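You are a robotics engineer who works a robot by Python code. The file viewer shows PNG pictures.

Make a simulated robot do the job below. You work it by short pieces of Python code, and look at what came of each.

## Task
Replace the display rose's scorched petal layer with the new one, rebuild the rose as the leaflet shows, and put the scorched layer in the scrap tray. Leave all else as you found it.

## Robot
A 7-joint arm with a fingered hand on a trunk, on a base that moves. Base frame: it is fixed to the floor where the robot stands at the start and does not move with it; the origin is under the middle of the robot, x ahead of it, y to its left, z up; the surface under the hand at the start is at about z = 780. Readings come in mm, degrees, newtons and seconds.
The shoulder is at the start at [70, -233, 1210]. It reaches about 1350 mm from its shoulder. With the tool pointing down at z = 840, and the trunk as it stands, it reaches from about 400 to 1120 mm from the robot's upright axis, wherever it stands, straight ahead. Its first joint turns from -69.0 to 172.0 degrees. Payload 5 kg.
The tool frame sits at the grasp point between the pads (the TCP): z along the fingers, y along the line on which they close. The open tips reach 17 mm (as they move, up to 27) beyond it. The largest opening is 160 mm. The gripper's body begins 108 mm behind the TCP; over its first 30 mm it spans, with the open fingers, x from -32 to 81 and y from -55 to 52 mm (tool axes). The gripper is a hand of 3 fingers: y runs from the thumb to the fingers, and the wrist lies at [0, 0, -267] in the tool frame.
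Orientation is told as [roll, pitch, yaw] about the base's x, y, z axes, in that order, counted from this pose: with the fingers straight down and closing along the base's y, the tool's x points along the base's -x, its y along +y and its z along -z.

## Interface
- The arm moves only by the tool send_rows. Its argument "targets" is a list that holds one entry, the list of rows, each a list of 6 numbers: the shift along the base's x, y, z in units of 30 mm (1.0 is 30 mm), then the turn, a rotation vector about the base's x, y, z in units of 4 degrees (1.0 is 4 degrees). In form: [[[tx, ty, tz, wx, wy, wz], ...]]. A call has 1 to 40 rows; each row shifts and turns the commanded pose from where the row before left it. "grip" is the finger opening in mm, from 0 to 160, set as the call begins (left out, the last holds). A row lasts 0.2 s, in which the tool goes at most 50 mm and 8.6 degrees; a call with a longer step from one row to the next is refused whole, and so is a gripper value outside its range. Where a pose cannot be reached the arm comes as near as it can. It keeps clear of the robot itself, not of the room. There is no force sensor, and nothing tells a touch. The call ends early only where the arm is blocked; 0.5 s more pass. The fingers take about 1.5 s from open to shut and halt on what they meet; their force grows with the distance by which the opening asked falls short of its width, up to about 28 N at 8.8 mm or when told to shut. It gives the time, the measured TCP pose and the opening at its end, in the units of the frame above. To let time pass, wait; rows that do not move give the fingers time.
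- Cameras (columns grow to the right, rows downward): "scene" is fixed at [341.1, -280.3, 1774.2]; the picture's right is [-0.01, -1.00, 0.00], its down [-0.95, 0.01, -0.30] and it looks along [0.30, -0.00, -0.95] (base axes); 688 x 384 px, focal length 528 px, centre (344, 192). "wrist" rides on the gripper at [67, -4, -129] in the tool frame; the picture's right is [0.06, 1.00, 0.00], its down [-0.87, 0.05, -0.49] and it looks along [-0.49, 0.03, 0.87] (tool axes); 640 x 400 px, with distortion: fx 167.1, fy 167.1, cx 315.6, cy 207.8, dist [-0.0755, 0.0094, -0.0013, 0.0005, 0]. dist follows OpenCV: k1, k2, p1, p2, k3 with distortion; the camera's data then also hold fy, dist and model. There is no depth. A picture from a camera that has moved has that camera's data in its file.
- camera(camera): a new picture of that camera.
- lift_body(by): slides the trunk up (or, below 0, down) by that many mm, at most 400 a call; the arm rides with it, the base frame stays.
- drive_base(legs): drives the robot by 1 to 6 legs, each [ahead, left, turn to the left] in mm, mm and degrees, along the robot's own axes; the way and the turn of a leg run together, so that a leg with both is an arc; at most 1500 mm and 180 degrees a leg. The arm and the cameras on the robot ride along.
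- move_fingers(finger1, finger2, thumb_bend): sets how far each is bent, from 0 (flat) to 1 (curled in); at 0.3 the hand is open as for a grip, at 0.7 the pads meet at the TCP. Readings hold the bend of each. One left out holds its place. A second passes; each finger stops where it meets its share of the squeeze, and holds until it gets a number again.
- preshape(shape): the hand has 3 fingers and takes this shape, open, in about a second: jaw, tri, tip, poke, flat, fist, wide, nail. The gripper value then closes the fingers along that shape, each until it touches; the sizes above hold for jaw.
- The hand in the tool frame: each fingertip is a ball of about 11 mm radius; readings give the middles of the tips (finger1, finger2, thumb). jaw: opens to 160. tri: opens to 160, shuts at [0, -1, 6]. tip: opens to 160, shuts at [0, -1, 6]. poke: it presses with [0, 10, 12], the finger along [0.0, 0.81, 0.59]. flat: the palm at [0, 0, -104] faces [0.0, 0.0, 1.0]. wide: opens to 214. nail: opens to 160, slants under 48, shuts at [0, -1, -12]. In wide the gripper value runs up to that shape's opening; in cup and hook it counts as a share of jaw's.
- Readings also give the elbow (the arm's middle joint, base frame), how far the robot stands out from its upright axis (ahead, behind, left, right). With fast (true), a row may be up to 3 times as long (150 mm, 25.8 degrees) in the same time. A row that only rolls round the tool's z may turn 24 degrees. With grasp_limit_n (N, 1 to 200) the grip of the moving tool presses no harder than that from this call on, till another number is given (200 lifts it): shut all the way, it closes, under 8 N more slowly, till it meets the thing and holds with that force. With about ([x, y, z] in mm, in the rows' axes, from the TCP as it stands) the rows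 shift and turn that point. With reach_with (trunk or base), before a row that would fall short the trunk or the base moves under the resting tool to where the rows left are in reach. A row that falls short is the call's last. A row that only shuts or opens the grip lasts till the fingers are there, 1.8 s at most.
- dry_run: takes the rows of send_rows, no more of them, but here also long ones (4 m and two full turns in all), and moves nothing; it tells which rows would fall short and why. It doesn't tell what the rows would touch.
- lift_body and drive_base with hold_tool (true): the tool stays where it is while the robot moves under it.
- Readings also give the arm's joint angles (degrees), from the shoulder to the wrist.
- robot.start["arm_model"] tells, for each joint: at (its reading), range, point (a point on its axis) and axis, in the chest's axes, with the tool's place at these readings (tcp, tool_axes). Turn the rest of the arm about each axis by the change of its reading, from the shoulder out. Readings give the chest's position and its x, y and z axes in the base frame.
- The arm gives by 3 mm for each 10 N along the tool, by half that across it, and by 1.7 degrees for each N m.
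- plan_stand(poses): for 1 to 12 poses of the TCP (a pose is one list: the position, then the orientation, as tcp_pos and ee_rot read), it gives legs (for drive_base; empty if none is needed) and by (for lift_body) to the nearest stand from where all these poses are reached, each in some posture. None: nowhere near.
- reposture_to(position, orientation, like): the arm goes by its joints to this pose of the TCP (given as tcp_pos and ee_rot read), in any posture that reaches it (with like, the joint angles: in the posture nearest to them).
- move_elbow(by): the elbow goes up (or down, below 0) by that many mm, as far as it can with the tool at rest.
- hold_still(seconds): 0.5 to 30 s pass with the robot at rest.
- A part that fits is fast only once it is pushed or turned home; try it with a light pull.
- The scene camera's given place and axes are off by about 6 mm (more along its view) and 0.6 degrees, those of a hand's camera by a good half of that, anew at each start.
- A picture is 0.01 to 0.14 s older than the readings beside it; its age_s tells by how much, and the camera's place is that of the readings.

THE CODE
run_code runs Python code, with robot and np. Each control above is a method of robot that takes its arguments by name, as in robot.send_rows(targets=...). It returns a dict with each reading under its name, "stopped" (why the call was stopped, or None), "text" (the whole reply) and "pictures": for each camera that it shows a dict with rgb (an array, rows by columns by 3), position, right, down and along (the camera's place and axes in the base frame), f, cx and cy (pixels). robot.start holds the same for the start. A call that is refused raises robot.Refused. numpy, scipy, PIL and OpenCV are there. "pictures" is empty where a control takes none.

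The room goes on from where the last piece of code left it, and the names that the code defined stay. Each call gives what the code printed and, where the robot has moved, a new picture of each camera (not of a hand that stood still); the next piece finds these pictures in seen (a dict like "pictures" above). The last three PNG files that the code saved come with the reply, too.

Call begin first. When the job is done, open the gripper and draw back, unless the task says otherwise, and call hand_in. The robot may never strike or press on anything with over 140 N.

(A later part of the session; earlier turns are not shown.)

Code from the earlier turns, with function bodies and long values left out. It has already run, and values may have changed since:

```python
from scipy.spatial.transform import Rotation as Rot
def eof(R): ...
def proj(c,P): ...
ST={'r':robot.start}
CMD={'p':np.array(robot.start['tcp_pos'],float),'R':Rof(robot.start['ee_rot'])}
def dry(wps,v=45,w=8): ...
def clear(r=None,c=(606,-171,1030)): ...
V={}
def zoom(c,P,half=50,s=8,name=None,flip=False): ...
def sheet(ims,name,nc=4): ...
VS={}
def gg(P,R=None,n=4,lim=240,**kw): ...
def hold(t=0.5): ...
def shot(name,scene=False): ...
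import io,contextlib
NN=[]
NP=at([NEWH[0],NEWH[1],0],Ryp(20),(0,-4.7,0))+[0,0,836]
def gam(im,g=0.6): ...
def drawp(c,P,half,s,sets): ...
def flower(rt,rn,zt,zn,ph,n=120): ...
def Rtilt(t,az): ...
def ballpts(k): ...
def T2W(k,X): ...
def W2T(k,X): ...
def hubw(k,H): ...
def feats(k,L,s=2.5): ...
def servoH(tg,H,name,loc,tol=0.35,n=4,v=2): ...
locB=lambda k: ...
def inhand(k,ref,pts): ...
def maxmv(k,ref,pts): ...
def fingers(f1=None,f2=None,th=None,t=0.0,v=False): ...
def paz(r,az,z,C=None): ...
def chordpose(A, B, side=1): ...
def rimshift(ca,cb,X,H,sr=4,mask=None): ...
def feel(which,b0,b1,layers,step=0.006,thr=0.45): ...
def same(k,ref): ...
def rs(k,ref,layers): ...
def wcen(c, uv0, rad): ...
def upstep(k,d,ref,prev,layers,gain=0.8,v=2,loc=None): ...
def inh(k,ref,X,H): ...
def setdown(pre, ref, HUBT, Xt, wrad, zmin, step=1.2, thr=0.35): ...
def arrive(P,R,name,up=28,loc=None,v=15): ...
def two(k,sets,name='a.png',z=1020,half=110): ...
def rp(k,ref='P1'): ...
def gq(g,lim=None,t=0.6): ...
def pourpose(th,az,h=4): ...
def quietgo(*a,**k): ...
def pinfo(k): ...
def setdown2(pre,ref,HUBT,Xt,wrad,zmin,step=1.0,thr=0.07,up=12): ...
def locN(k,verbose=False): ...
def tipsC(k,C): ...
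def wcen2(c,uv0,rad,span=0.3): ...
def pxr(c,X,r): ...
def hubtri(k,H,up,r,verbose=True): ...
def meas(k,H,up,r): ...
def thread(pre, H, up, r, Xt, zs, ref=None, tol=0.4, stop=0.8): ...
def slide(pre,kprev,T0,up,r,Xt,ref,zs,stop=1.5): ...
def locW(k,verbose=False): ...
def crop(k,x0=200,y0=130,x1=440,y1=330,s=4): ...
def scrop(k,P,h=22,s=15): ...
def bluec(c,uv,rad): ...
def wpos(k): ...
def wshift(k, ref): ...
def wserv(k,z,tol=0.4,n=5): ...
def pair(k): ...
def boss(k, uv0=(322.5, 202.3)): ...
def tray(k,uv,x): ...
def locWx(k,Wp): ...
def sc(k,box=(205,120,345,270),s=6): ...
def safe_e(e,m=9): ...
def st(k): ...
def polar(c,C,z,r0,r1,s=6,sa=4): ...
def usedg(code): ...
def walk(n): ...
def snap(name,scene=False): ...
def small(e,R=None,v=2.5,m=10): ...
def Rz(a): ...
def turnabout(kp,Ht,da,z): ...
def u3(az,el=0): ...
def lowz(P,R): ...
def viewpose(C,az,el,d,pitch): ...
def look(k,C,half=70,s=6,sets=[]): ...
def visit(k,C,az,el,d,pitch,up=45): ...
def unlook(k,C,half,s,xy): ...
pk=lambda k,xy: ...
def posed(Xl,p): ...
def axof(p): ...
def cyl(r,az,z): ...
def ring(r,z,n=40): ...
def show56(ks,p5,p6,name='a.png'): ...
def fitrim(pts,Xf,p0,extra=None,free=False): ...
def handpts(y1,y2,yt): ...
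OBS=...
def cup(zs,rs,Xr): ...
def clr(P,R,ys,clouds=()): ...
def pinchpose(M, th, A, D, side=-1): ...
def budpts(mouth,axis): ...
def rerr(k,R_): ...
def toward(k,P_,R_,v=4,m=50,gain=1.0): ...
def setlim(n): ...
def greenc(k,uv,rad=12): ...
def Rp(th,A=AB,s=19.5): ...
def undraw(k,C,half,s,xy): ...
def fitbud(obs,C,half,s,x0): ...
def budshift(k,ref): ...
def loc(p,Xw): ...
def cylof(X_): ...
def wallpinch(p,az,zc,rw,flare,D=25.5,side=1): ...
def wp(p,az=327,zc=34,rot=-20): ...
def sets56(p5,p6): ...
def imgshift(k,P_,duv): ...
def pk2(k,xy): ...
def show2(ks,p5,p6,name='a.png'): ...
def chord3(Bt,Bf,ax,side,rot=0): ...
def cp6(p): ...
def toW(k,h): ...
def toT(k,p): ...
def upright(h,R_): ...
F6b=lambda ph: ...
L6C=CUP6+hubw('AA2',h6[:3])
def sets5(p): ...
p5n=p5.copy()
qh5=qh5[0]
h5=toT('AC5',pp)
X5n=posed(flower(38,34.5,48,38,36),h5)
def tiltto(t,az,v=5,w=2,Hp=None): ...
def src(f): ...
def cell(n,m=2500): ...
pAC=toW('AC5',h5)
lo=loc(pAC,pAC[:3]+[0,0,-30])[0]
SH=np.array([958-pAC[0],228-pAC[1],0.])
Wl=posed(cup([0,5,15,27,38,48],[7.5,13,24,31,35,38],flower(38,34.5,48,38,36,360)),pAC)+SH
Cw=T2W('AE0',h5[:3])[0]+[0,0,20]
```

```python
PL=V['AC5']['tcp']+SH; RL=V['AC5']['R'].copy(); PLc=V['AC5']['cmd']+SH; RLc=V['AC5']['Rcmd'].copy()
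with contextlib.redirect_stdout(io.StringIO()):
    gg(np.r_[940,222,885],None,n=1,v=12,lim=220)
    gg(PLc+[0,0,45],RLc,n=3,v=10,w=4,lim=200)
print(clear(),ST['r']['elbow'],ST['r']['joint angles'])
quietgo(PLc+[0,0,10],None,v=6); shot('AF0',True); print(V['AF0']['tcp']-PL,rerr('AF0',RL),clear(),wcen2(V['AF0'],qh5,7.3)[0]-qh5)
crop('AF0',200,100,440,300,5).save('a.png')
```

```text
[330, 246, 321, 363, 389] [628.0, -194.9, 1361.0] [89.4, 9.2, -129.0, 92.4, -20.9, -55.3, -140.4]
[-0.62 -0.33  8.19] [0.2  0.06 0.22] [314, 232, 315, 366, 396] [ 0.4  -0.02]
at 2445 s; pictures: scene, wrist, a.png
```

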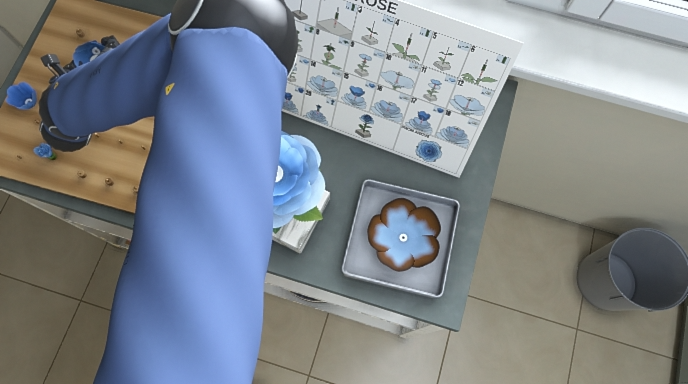

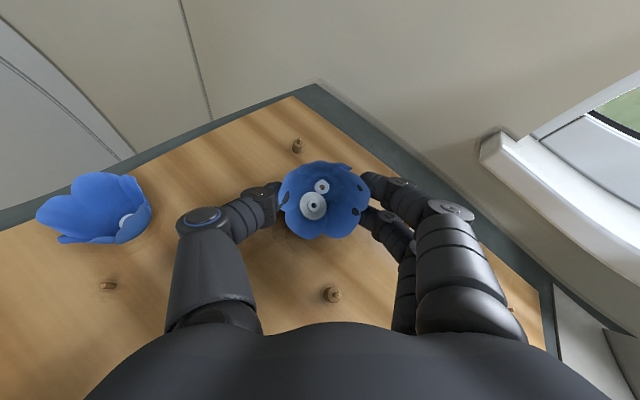

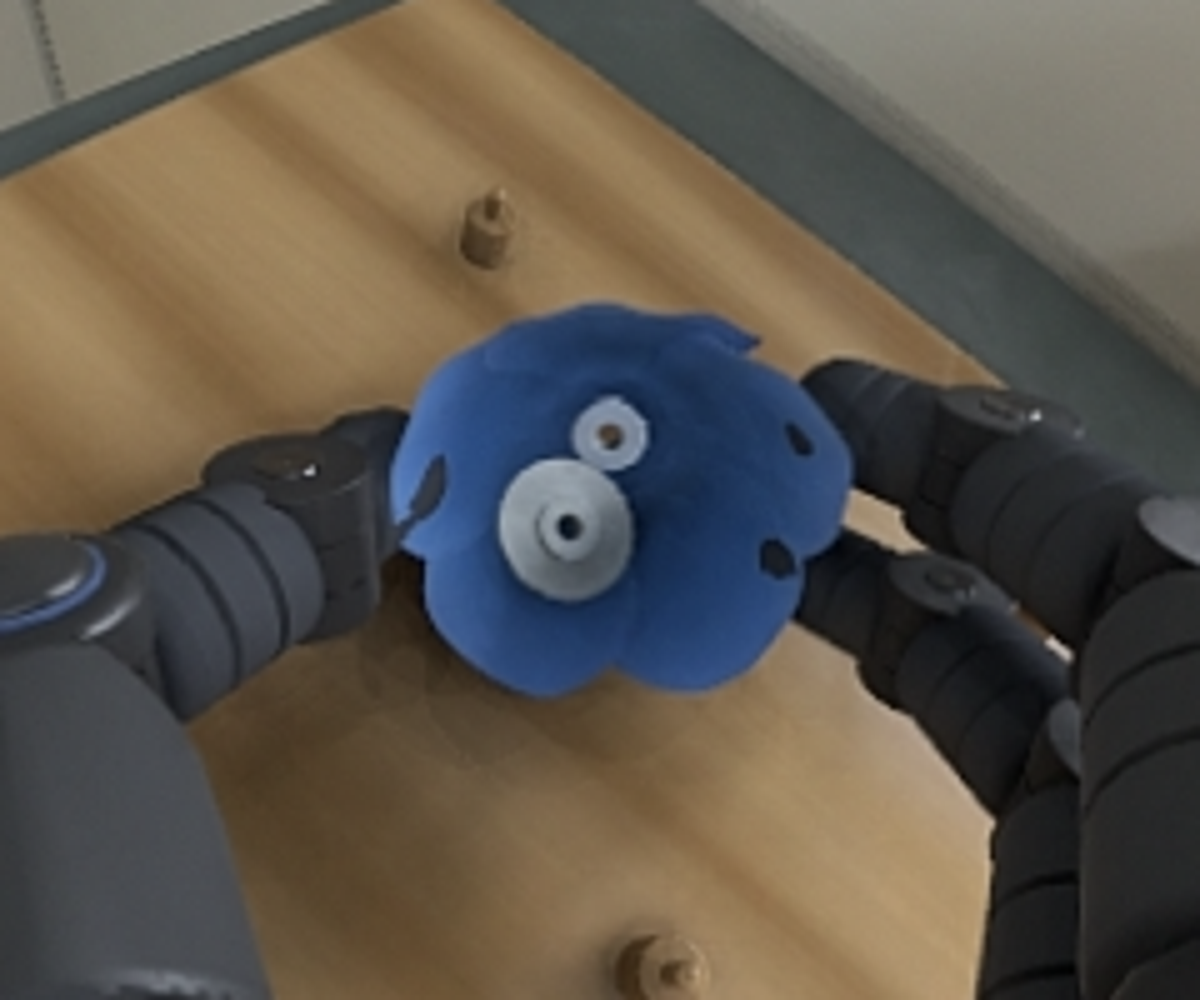

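```python
Xr=T2W('AF0',X5n); Hr=hubw('AF0',h5[:3]); qq=wcen2(V['AF0'],qh5,7.3)[0]
small([0,0,-4],v=1.5)
for i in range(7):
    small([0,0,-1],v=1,m=2); shot('AF1'); o_=inh('AF1','AF0',Xr,Hr); dq=wcen2(V['AF1'],qq,7.3)[0]-qq; e_=V['AF1']['tcp']-PL; print(e_,o_,dq,ST['r']['opening'])
    if np.abs(dq).max()>0.25 or o_[0]>0.5 or e_[2]<-0.5: break
pLy=toW('AF1',h5); print(pLy,axof(pLy))
sheet([crop(k_,265,140,380,255,7) for k_ in ('AF0','AF1')],'a.png',2)
```

```text
[-0.61 -0.97  3.8 ] [  0.05  54.2   -0.   120.  ] [0.02 0.01] 58.5
[ 0.05 -1.34  2.8 ] [  0.05  38.12  -0.   118.  ] [ 0.01 -0.01] 58.5
[-0.24 -0.27  2.06] [  0.08   8.94  -0.03 115.  ] [ 0.03 -0.02] 58.5
[ 0.31 -0.92  1.18] [  0.05  20.49  -0.01 116.  ] [ 0.01 -0.01] 58.5
[ 0.9  -1.26  0.95] [  0.07   7.65  -0.02 114.  ] [0. 0.] 58.5
[ 0.74 -0.53 -0.75] [  0.11 359.82  -0.02 107.  ] [ 0.   -0.04] 58.5
[958.78 227.32 799.5    0.25  -0.99  -0.08] (array([-0.83, -0.17,  0.52]), np.float64(58.43213505063015), np.float64(191.77075340033625))
at 2452 s; pictures: scene, wrist, a.png
```

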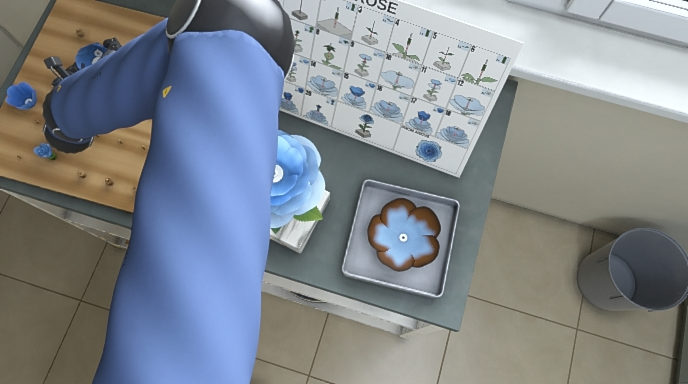

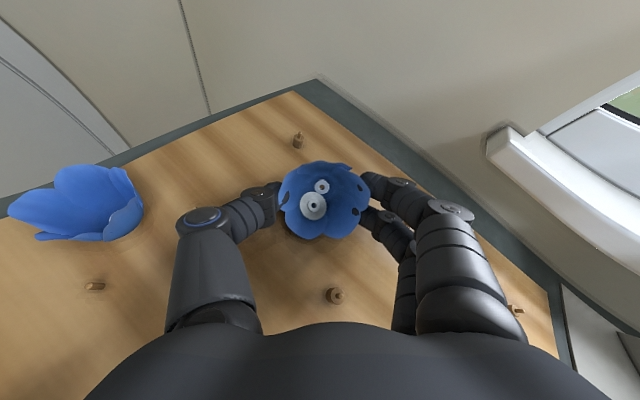

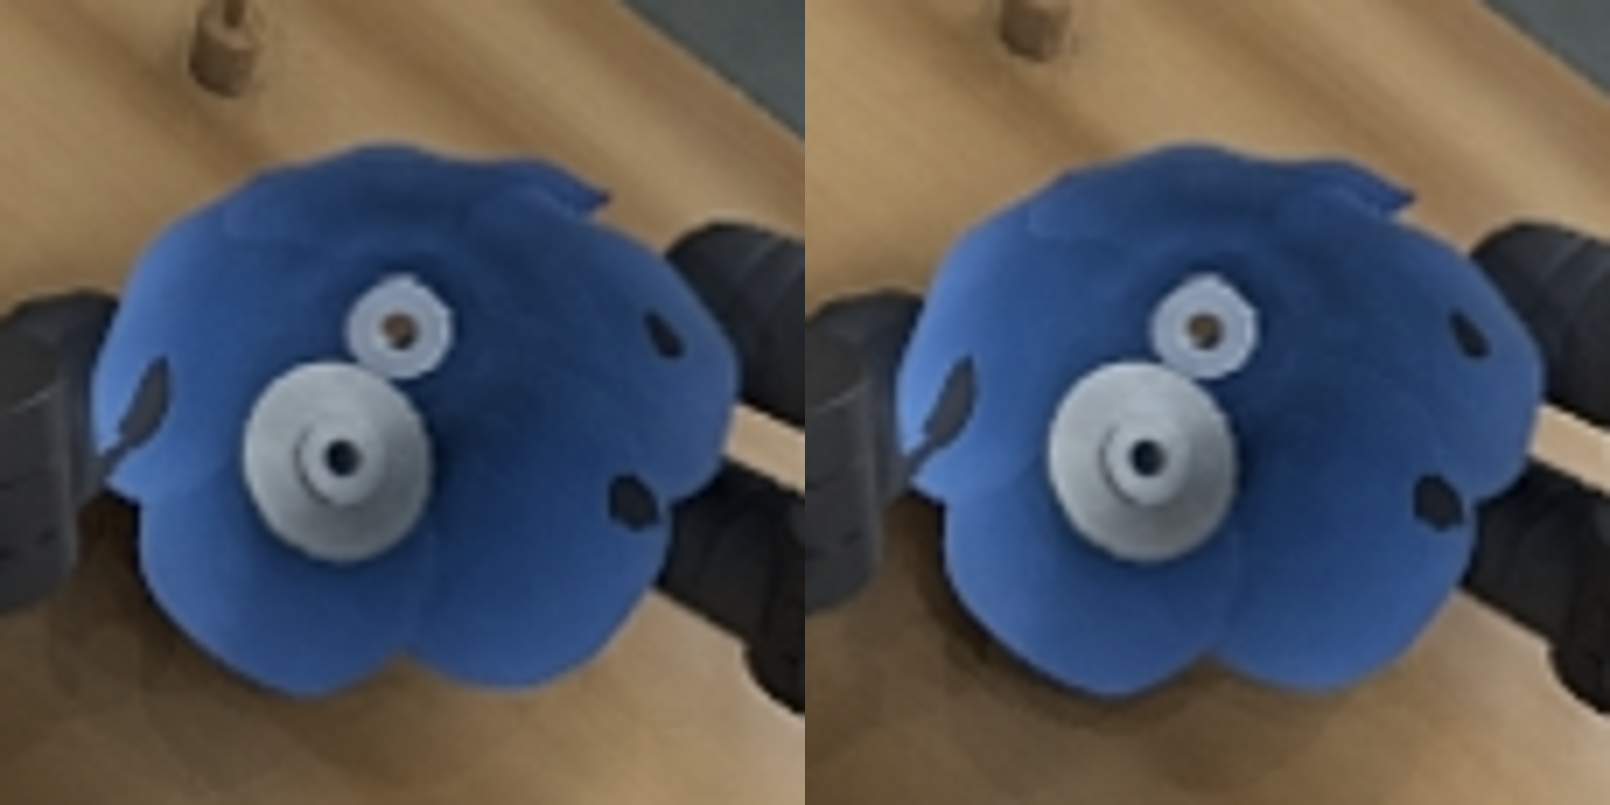

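```python
small([0,0,-0.6],v=1,m=2); shot('AF2'); print(V['AF2']['tcp']-PL,inh('AF2','AF0',Xr,Hr)); pLy=toW('AF2',h5)
gq(61,3,0.8); shot('AF3'); print(ST['r']['opening'],inh('AF3','AF0',Xr,Hr),wcen2(V['AF3'],qq,7.3)[0]-qq)
gq(70,200,1.0); shot('AF4'); print(ST['r']['opening'],inh('AF4','AF0',Xr,Hr),wcen2(V['AF4'],qq,7.3)[0]-qq)
sheet([crop(k_,265,140,380,255,5) for k_ in ('AF2','AF3','AF4')],'a.png',3)
```

```text
[ 0.65 -0.4  -0.9 ] [  0.07 265.88  -0.01 107.  ]
60.3 [  0.18 162.34   0.03 106.  ] [ 0.11 -0.18]
69.6 [  0.13 242.72  -0.01  99.  ] [ 0.11 -0.14]
at 2457 s; pictures: scene, wrist, a.png
```

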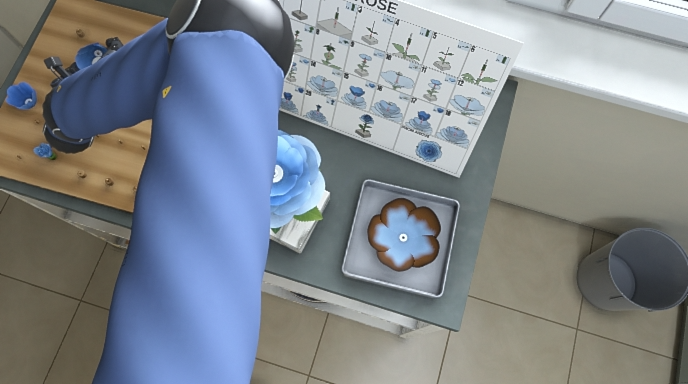

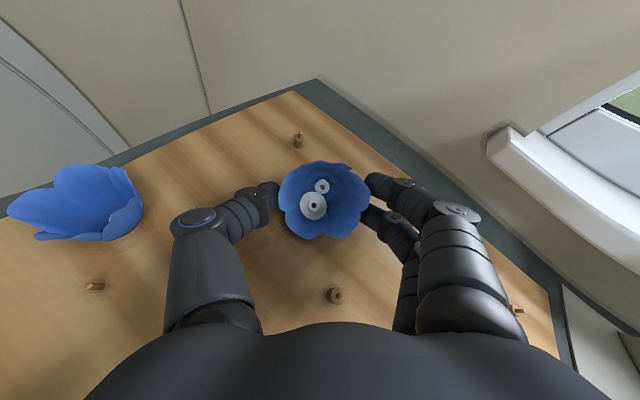

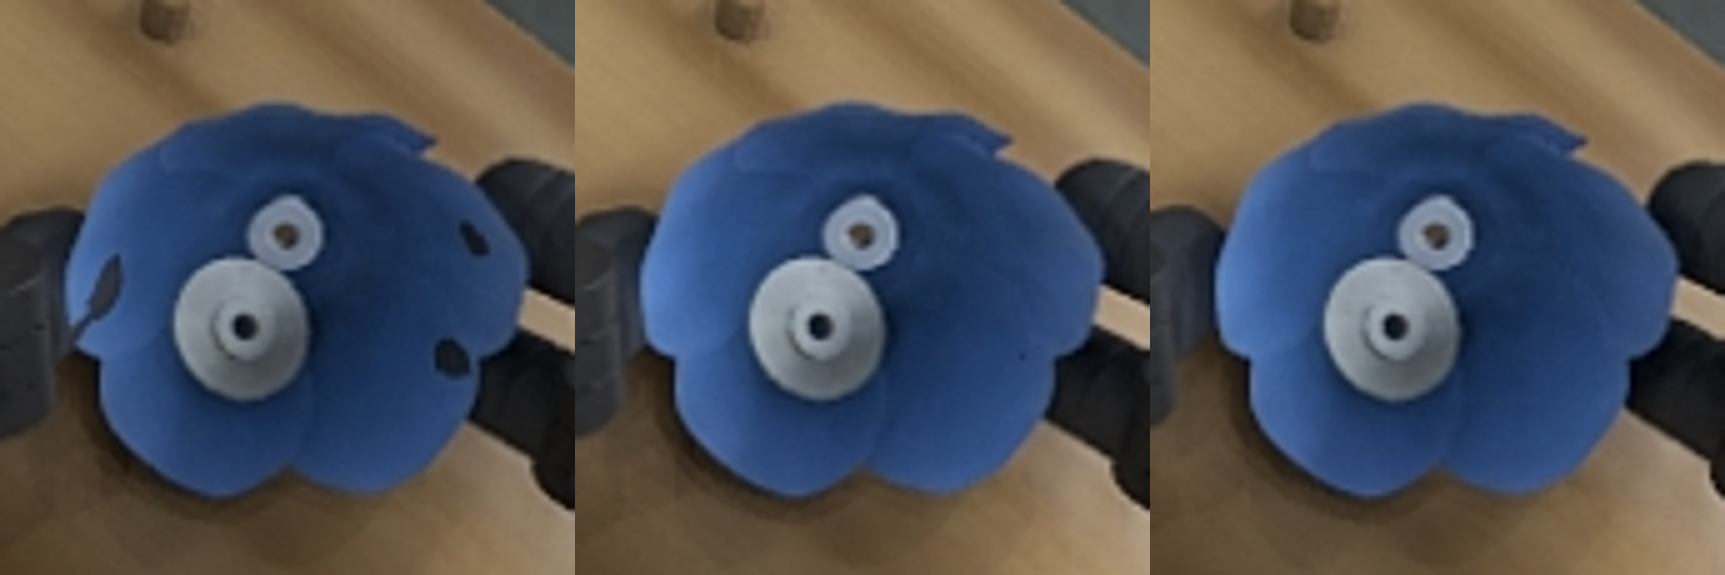

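```python
L5REL={'k':'AF4','tcp':V['AF4']['tcp'].copy(),'R':V['AF4']['R'].copy(),'cmd':V['AF4']['cmd'].copy(),'Rcmd':V['AF4']['Rcmd'].copy(),'p':pLy.copy()}
CUP5=cup([0,5,15,27,38,48],[7.5,13,24,31,35,38],flower(38,34.5,48,38,36,360))
a5,t5,az5=axof(pLy); W5=posed(CUP5,pLy); Mp=pLy[:3]+a5*31.5
Pp,Rp,yp=pinchpose(Mp,3,az5,83.5,-1); print(Mp,Pp,eof(Rp),yp)
P0_=V['AF4']['tcp']; R0_=V['AF4']['R']; rv=Rot.from_matrix(Rp@R0_.T).as_rotvec()
for s_ in np.linspace(0,1,6):
    print(s_,clr(P0_+[0,0,10]+(Pp+[0,0,25]-P0_-[0,0,10])*s_,Rot.from_rotvec(rv*s_).as_matrix()@R0_,(66,66,68),(W5,L6C)))
print(clr(Pp,Rp,(55,52,54),(W5,L6C)))
print(cylof(loc(pLy,np.array([Pp+Rp@[-15,yp-0.8,6.3],Pp+Rp@[0,-yp-0.8,4.7],Pp+Rp@[15,yp,6.3]]))))
for th_ in (30,45,55,62):
    P_,R_,_=pinchpose(np.r_[Mp[:2],787+42],th_,az5,83.5,-1); print(th_,clr(P_,R_,(50,41,43),(L6C,)))
```

```text
[932.41 221.98 815.85] [939.37 224.   821.84] [   0.54    2.95 -157.82] 41.07082297690174
0.0 [13.1 25.  18.7 33.9]
0.2 [18.3 30.9 18.  39.7]
0.4 [24.  36.3 17.4 44.8]
0.6000000000000001 [30.  40.4 17.7 50.2]
0.8 [36.2 44.5 18.7 56.1]
1.0 [42.4 49.4 20.7 60.9]
[17.3 47.7  7.1 64.8]
[[ 41.8 285.8  31.1]
 [ 41.8 105.6  32. ]
 [ 40.5 310.2   6.7]]
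30 [30.5 61.2 67. ]
45 [30.5 58.5 59.8]
55 [30.4 55.  54.3]
62 [30.2 51.9 51. ]
at 2457 s; pictures: none, as the robot has not moved
```

```python
gq(84,200); small([-3,0,9],v=3); gq(112,200); print(ST['r']['fingertips'])
with contextlib.redirect_stdout(io.StringIO()):
    gg(Pp+[0,0,28],Rp,n=4,v=8,w=4,lim=200)
shot('AG0'); toward('AG0',Pp+[0,0,14],Rp,v=3,m=25); shot('AG1',True); print(V['AG1']['tcp']-Pp,rerr('AG1',Rp),clear())
sheet([drawp(V[k_],Mp,60,7,sets5(pLy)) for k_ in ('AG0','AG1')],'a.png',2)
drawp(VS['AG1'],Mp,35,14,sets5(pLy)).save('b.png')
```

```text
[[14.8, 65.8, 6.1], [-15.4, 65.4, 6.2], [1.1, -68.5, 4.7]]
[-0.23  0.67 13.13] [-0.04 -0.19  0.01] [331, 331, 514, 511, 511]
at 2469 s; pictures: scene, wrist, a.png, b.png
```

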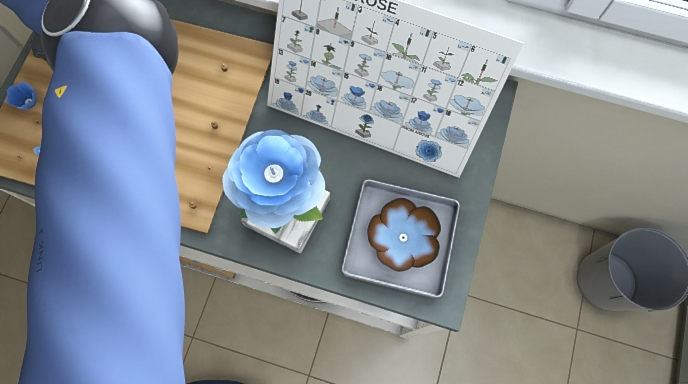

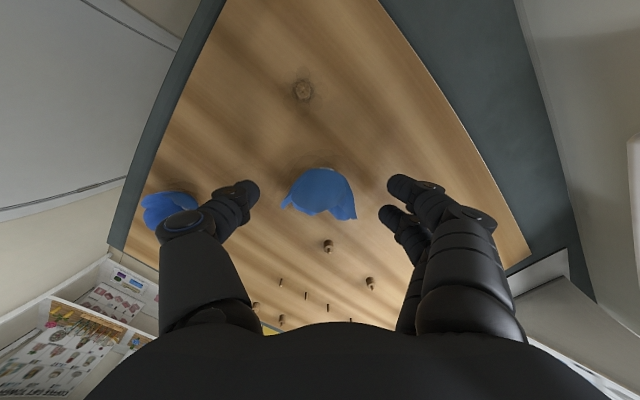

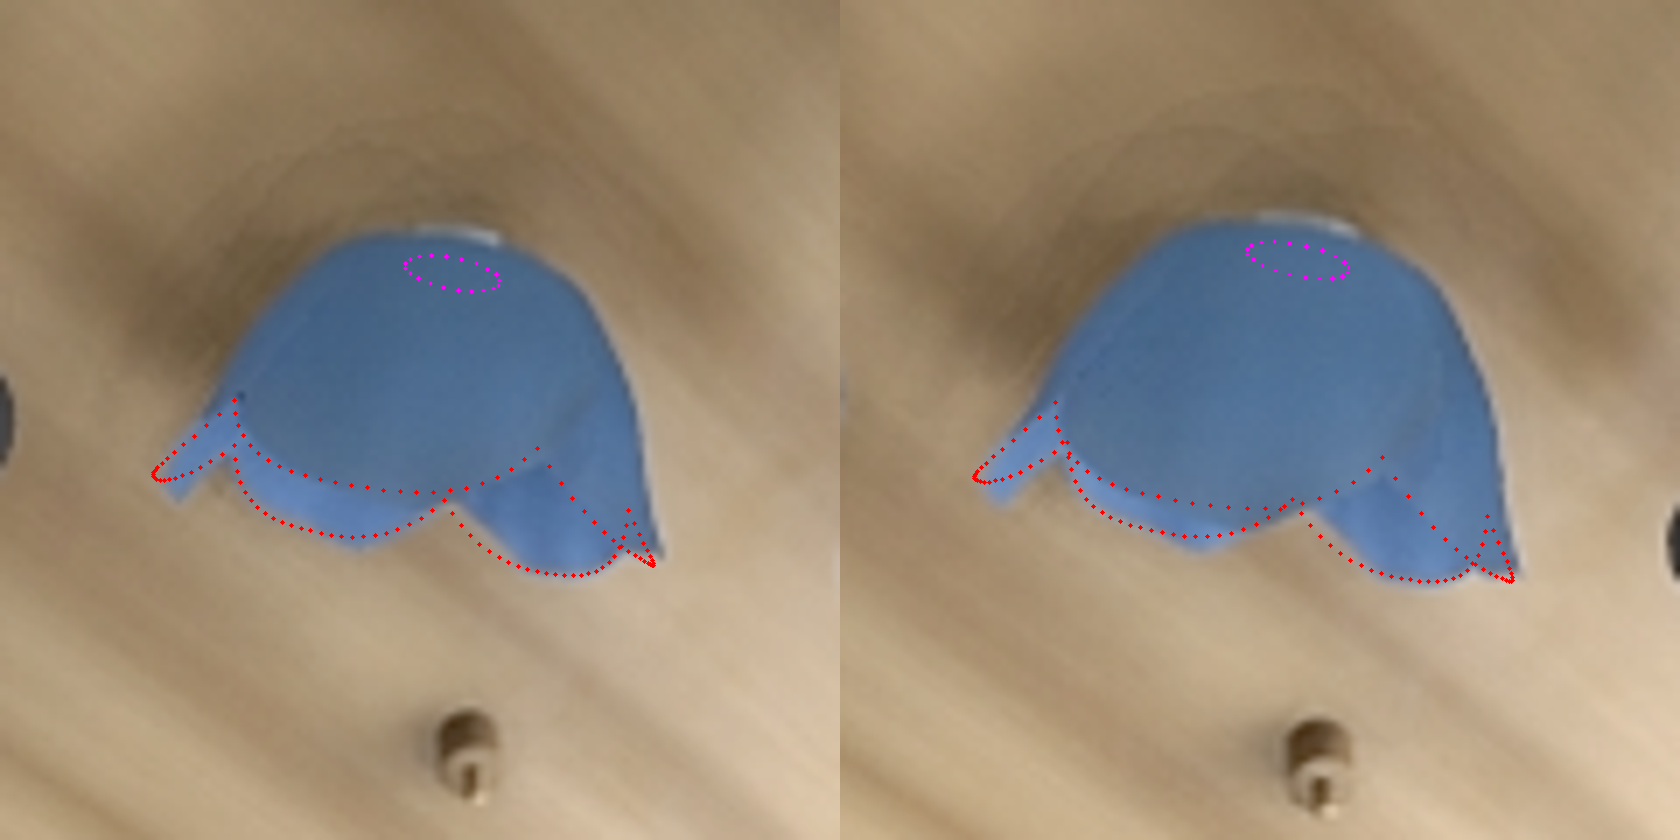

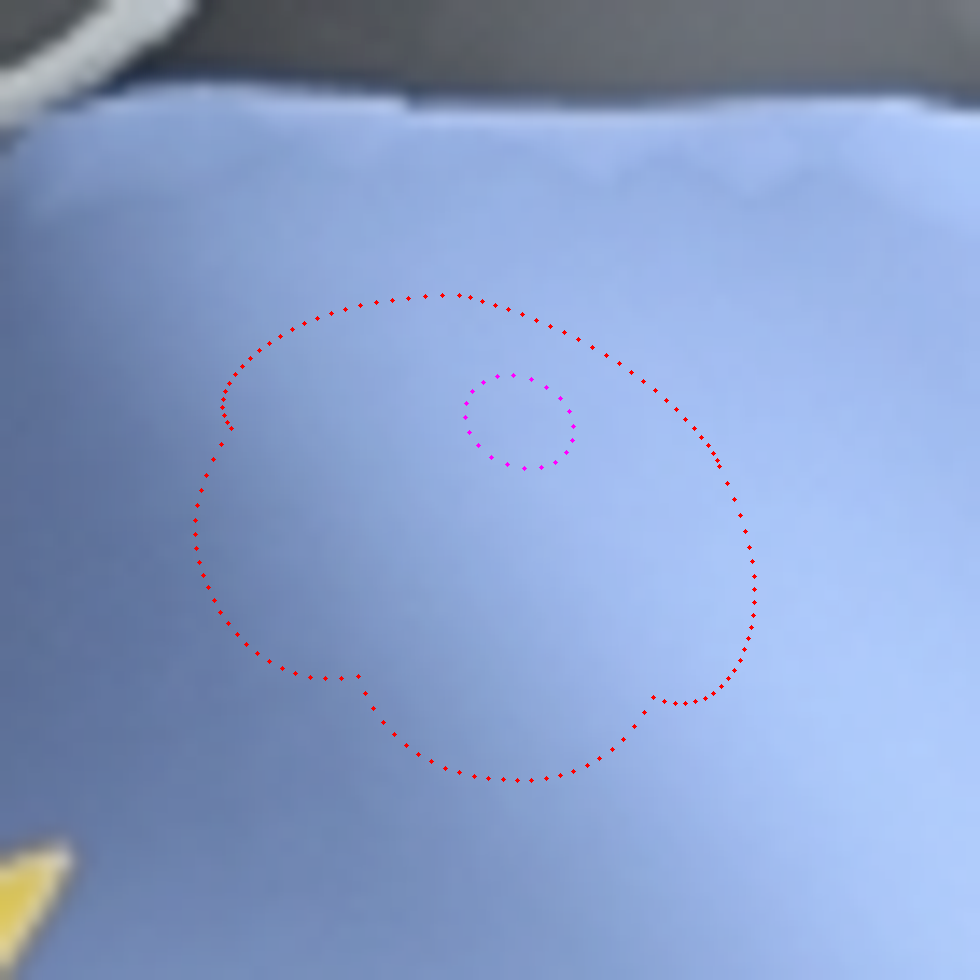

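```python
Mp=pLy[:3]+a5*30; Pp,Rp,yp=pinchpose(Mp,3,az5,83,-1)
gq(88,200); toward('AG1',Pp+[0,0,3],Rp,v=3,m=20); shot('AG2'); toward('AG2',Pp,Rp,v=1.5,m=8); shot('AG2'); print(V['AG2']['tcp']-Pp)
setlim(4); ims=[drawp(V['AG2'],Mp,60,5,sets5(pLy))]
for a_,b_ in ((0.52,0.525),(0.54,0.545),(0.56,0.56),(0.585,0.568),(0.615,0.575)):
    r=fingers(f1=0.49,f2=a_,th=b_); snap('AG3'); same('AG3','AG2'); print(r['bend'],r['fingertips'],cylof(loc(pLy,ballpts('AG3')))[[1,2]].tolist()); ims.append(drawp(V['AG3'],Mp,60,5,sets5(pLy)))
sheet(ims,'a.png',3)
```

```text
[-0.09  0.09 -0.59]
[0.49, 0.52, 0.52] [[15.5, 53.1, 6.0], [-14.8, 45.8, 5.5], [0.0, -48.8, 5.7]] [[47.0, 286.8, 28.7], [48.7, 108.2, 30.8]]
[0.49, 0.54, 0.54] [[15.5, 53.1, 6.0], [-14.5, 43.3, 6.3], [-0.2, -43.8, 4.7]] [[44.5, 285.9, 28.4], [43.7, 106.8, 30.7]]
[0.49, 0.54, 0.56] [[15.5, 53.1, 6.0], [-15.0, 41.8, 7.3], [0.1, -40.7, 4.6]] [[43.2, 284.2, 28.4], [40.7, 106.0, 30.1]]
[0.49, 0.55, 0.56] [[15.5, 53.1, 6.0], [-15.5, 41.5, 7.2], [0.1, -41.2, 5.6]] [[43.0, 283.9, 29.0], [41.2, 107.2, 29.6]]
[0.49, 0.54, 0.57] [[15.5, 53.1, 6.0], [-15.7, 43.2, 7.3], [0.1, -38.2, 4.9]] [[44.7, 284.0, 28.8], [38.3, 105.9, 29.6]]
at 2479 s; pictures: scene, wrist, a.png
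```

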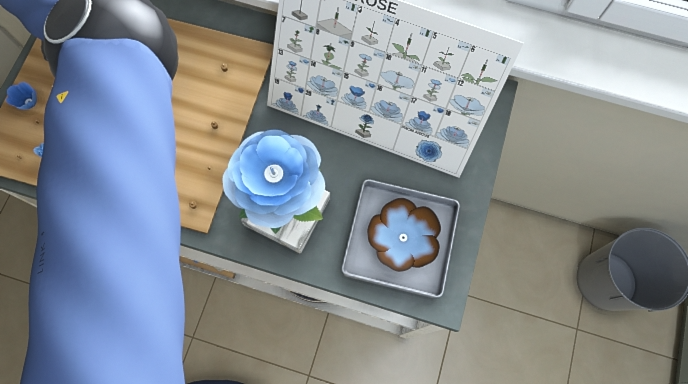

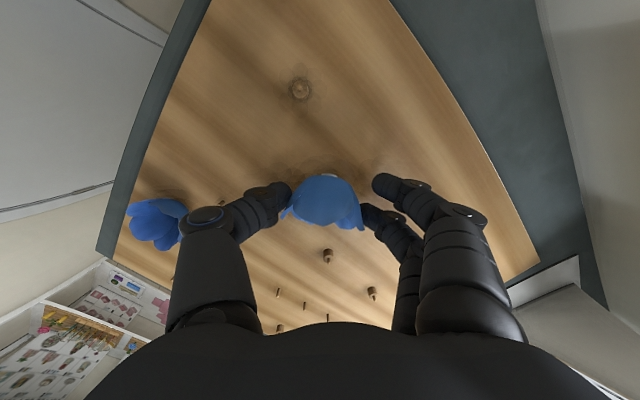

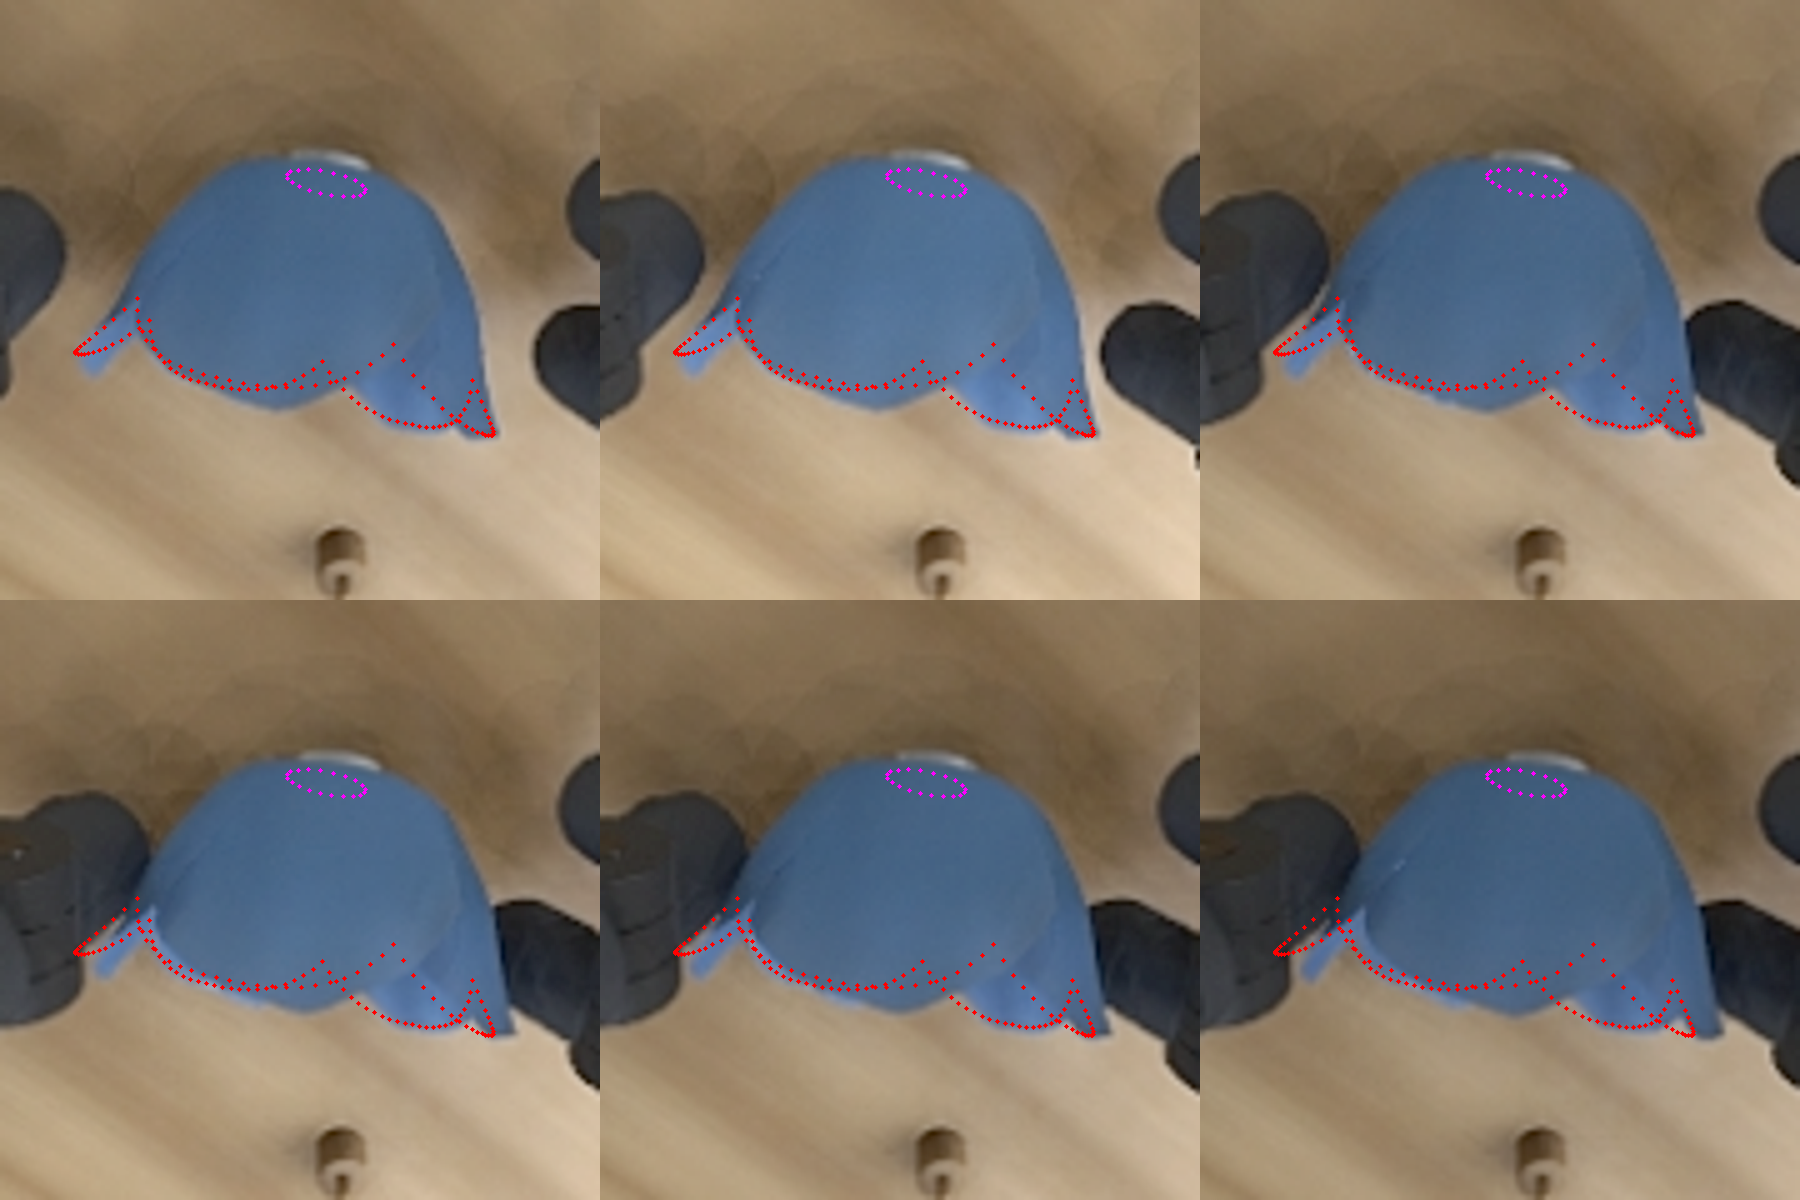

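```python
shot('AG4'); small([0,0,6],v=2); shot('AG5'); small([0,0,9],v=2); shot('AG6'); print(ST['r']['fingertips'])
def imdiff(a,b,box=(275,165,375,235)):
    x0,y0,x1,y1=box; f=lambda k:(V[k]['rgb'][y0:y1,x0:x1,2].astype(float)-V[k]['rgb'][y0:y1,x0:x1,0])>25
    return int((f(a)^f(b)).sum())
print(imdiff('AG4','AG5'),imdiff('AG4','AG6'))
sheet([crop(k_,265,150,380,255,5) for k_ in ('AG4','AG5','AG6')],'a.png',3)
```

```text
[[15.5, 53.1, 6.0], [-15.7, 43.2, 7.3], [0.1, -38.2, 4.9]]
29 23
at 2483 s; pictures: scene, wrist, a.png
```

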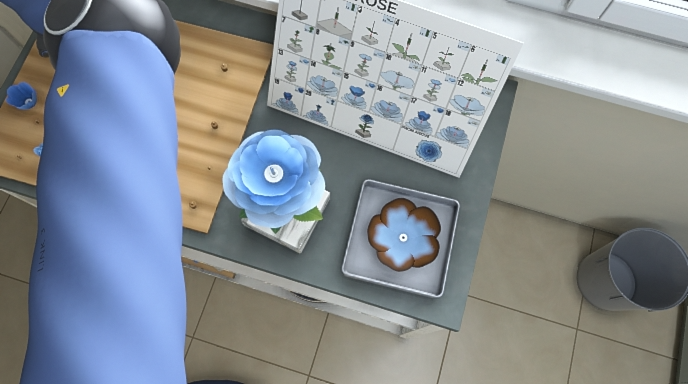

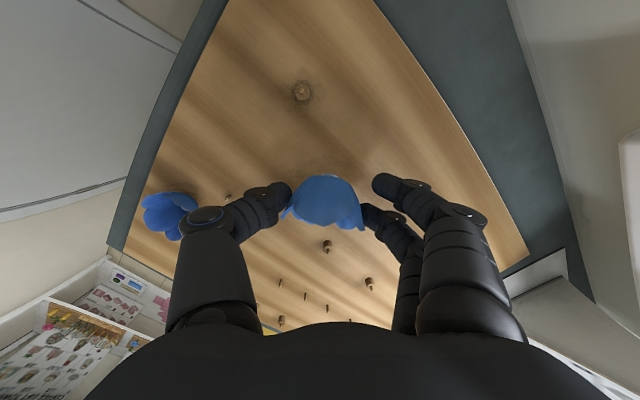

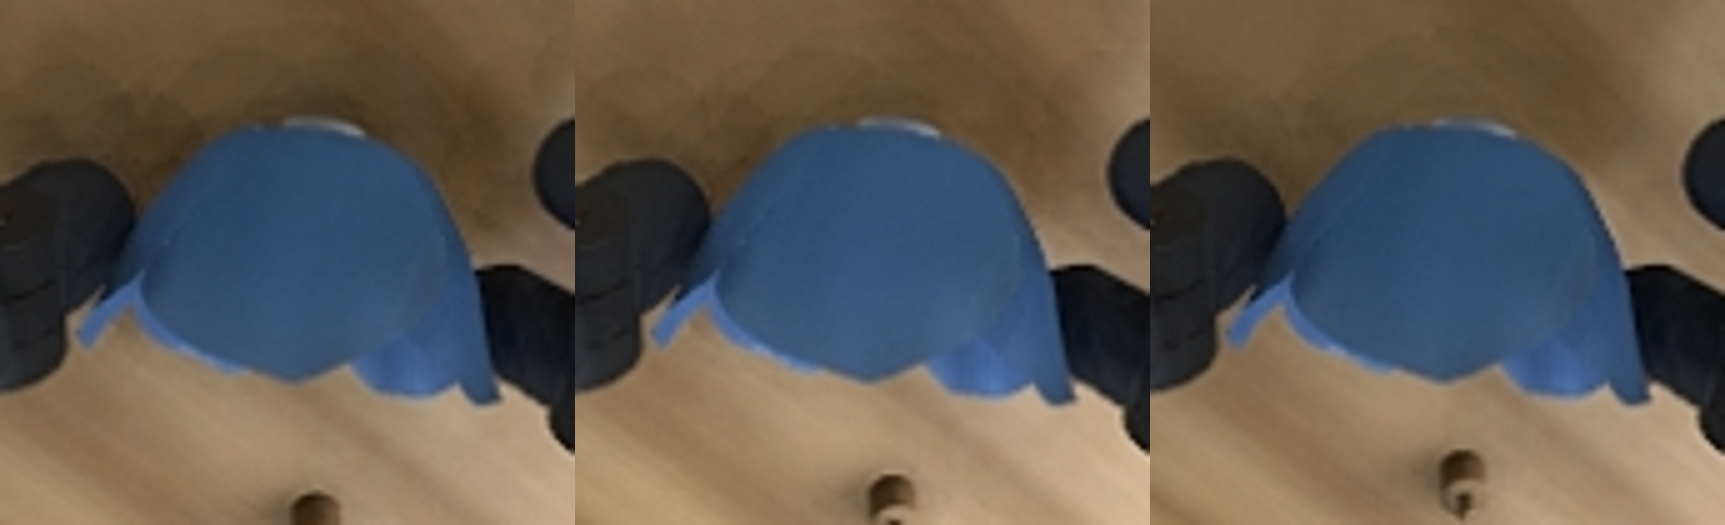

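```python
pq=pLy.copy(); yw=V['AG4']['R'][:,1]; Mq=pLy[:3]+a5*30
Rr=Rot.from_rotvec(a5*np.radians(7)*np.sign(np.dot(np.cross(a5,[0,0,1.]),yw))).as_matrix()
pq[3:6]=Rot.from_matrix(Rr@Rot.from_rotvec(pLy[3:6]).as_matrix()).as_rotvec(); pq[:3]+=yw*3
hq=toT('AG4',pq); CQ=posed(CUP5,hq); RQ=V['AG4']['R'].copy(); RQc=V['AG4']['Rcmd'].copy()
lo=loc(pq,pq[:3]+[0,0,-30])[0]; print('lowest az',np.degrees(np.arctan2(lo[1],lo[0]))%360)
LIP=posed(np.array([[36*np.cos(np.radians(204)),36*np.sin(np.radians(204)),43]]),hq)[0]
def pourpose(t,gap=3.0,xy=(950,220)):
    R_=Rtilt(t,az5)@RQ; P_=np.r_[np.array(xy)-(R_@LIP)[:2],787+gap-(CQ@R_.T)[:,2].min()]; return P_,R_
for t_ in (0,15,25,35,45,55,62):
    P_,R_=pourpose(t_); Wq=CQ@R_.T+P_; print(t_,P_,clr(P_,R_,(53,43,38),(L6C,)),(np.linalg.norm(Wq[:,None]-OBS[None,:,:3],axis=2)-OBS[None,:,3]).min().round(1),(R_@LIP+P_)[2]-787)
def pourto(t,k,gap=3.0,xy=(950,220),w=1.0,v=3):
    P_,R_=pourpose(t,gap,xy); quietgo(P_+OFFP,Rtilt(t,az5)@RQc,v=v,w=w); hold(0.5); shot(k); print(t,V[k]['tcp']-P_,rerr(k,R_),clear()[1],imdiff('AG4',k),ST['r']['opening'])
    assert clear()[1]>190
OFFP=V['AG6']['cmd']-V['AG6']['tcp']; print(OFFP)
pourto(12,'AH0',gap=12,w=2); pourto(25,'AH1',gap=6,w=2); pourto(33,'AH2',gap=3.5,w=1)
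sheet([drawp(V['AG4'],Mq,55,6,sets5(pq))]+[crop(k_,265,160,375,270,6) for k_ in ('AH1','AH2')],'a.png',3)
```

```text
lowest az 203.60662514483636
0 [984.95 231.32 823.67] [ 18.9  31.2 102. ] 33.3 7.429468941631853
15 [976.33 229.52 828.17] [22.  39.  87.7] 39.2 3.476700733077223
25 [969.51 228.09 832.79] [25.9 45.9 79.5] 44.7 3.853673649464781
35 [962.07 226.53 836.37] [29.1 52.8 71.9] 50.4 4.470179390876979
45 [954.24 224.9  838.61] [31.2 57.4 65.2] 55.6 5.10250558492703
55 [946.26 223.23 839.42] [32.1 58.2 59.4] 60.7 5.722793983013162
62 [940.71 222.07 839.11] [31.9 52.8 56.3] 63.9 6.127295615823982
[-0.07 -0.93  1.4 ]
12 [ 0.99 -1.14  0.37] [ 0.21 -0.3  -0.04] 321 44 77.1
25 [ 0.11 -2.14 -0.77] [ 0.04 -0.19  0.11] 299 53 77.1
33 [ 0.53 -0.59  0.43] [ 0.18  0.14 -0.14] 281 76 77.1
at 2493 s; pictures: scene, wrist, a.png
```

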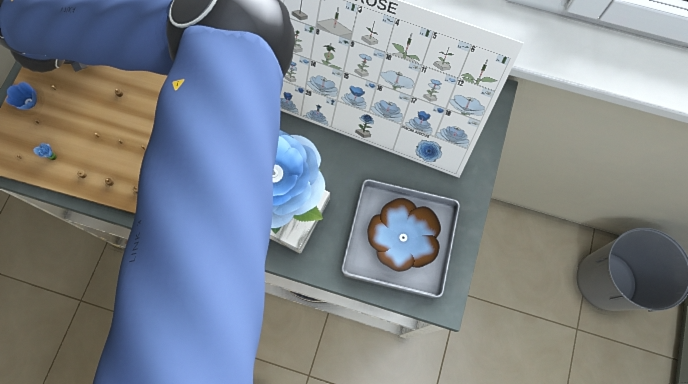

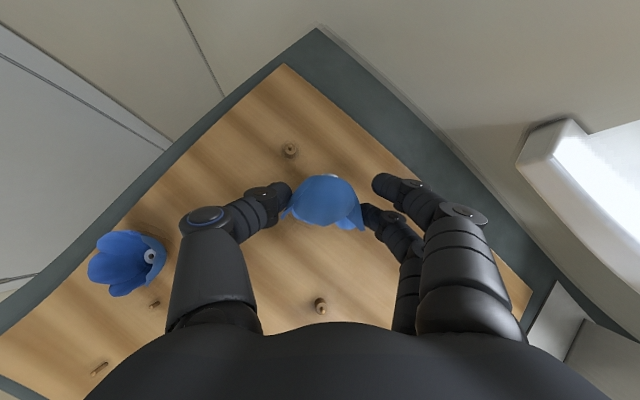

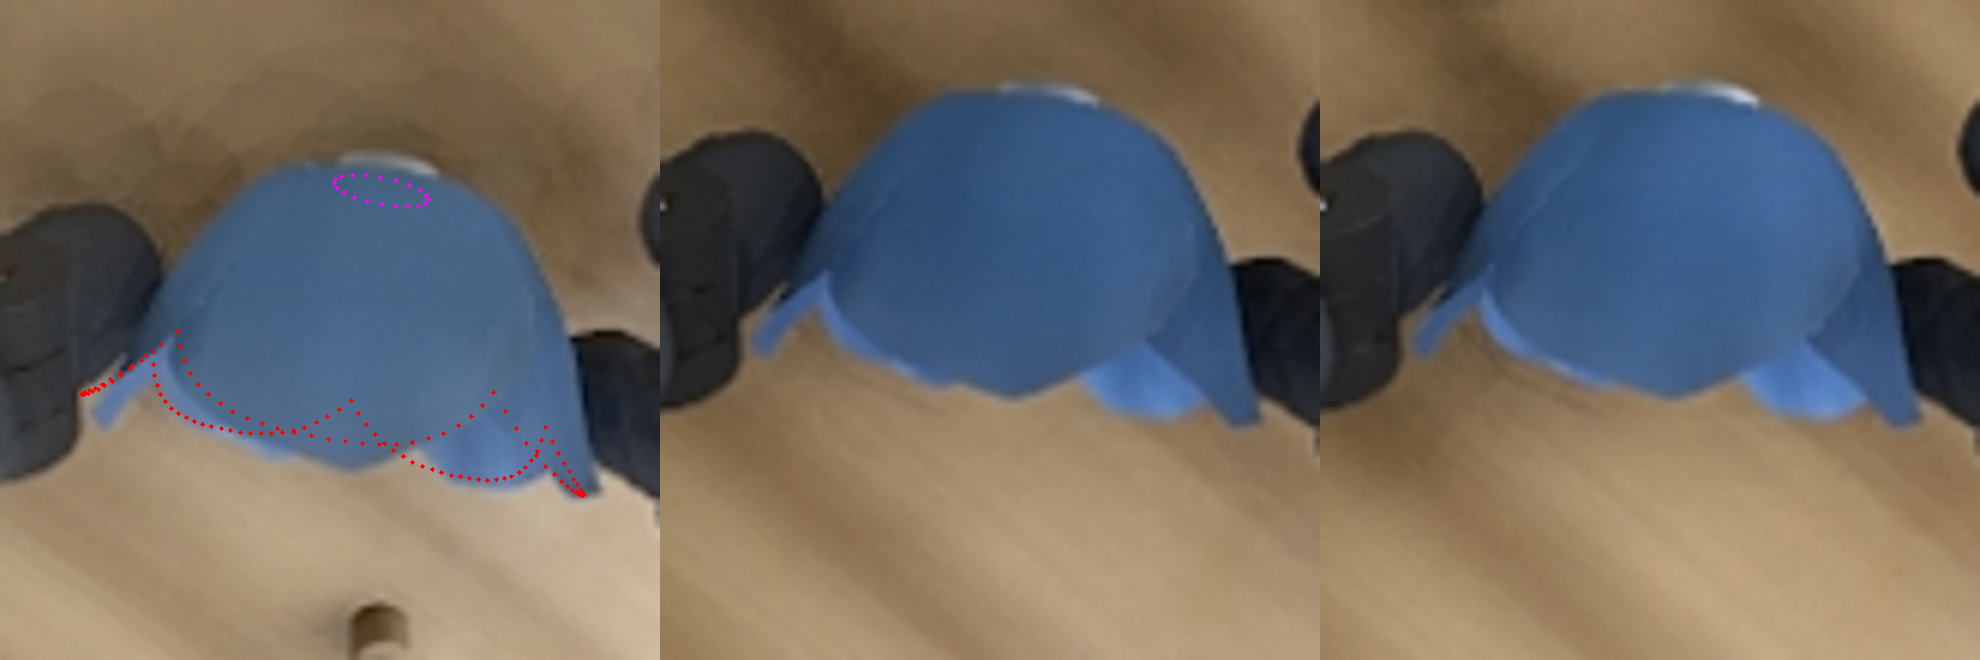

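```python
def graycnt(k,box=(295,212,350,262)):
    x0,y0,x1,y1=box; I=V[k]['rgb'][y0:y1,x0:x1].astype(float); return int(((np.abs(I[...,2]-I[...,0])<22)&(I.mean(2)>95)).sum())
g0=graycnt('AH2'); ims=[]; print(g0)
for t_ in (37,41,45,49,53):
    k_='AH%d'%t_; pourto(t_,k_,gap=2.5,w=0.7); g_=graycnt(k_); print(g_); ims.append(crop(k_,265,160,375,270,6))
    if g_>g0+45: break
sheet(ims,'a.png',3)
```

```text
57
37 [ 1.73 -1.14 -1.27] [ 0.49 -0.29 -0.06] 273 69 77.1
45
41 [ 2.45 -1.42  0.2 ] [ 0.27 -0.03 -0.04] 263 68 77.1
33
45 [-0.2  -1.83  0.37] [ 0.13 -0.02 -0.01] 252 93 77.1
44
49 [ 0.53 -0.73  0.71] [ 0.24 -0.09 -0.02] 243 94 77.1
40
53 [ 0.32 -0.92 -0.7 ] [0.2  0.03 0.17] 234 122 77.1
353
at 2506 s; pictures: scene, wrist, a.png
```

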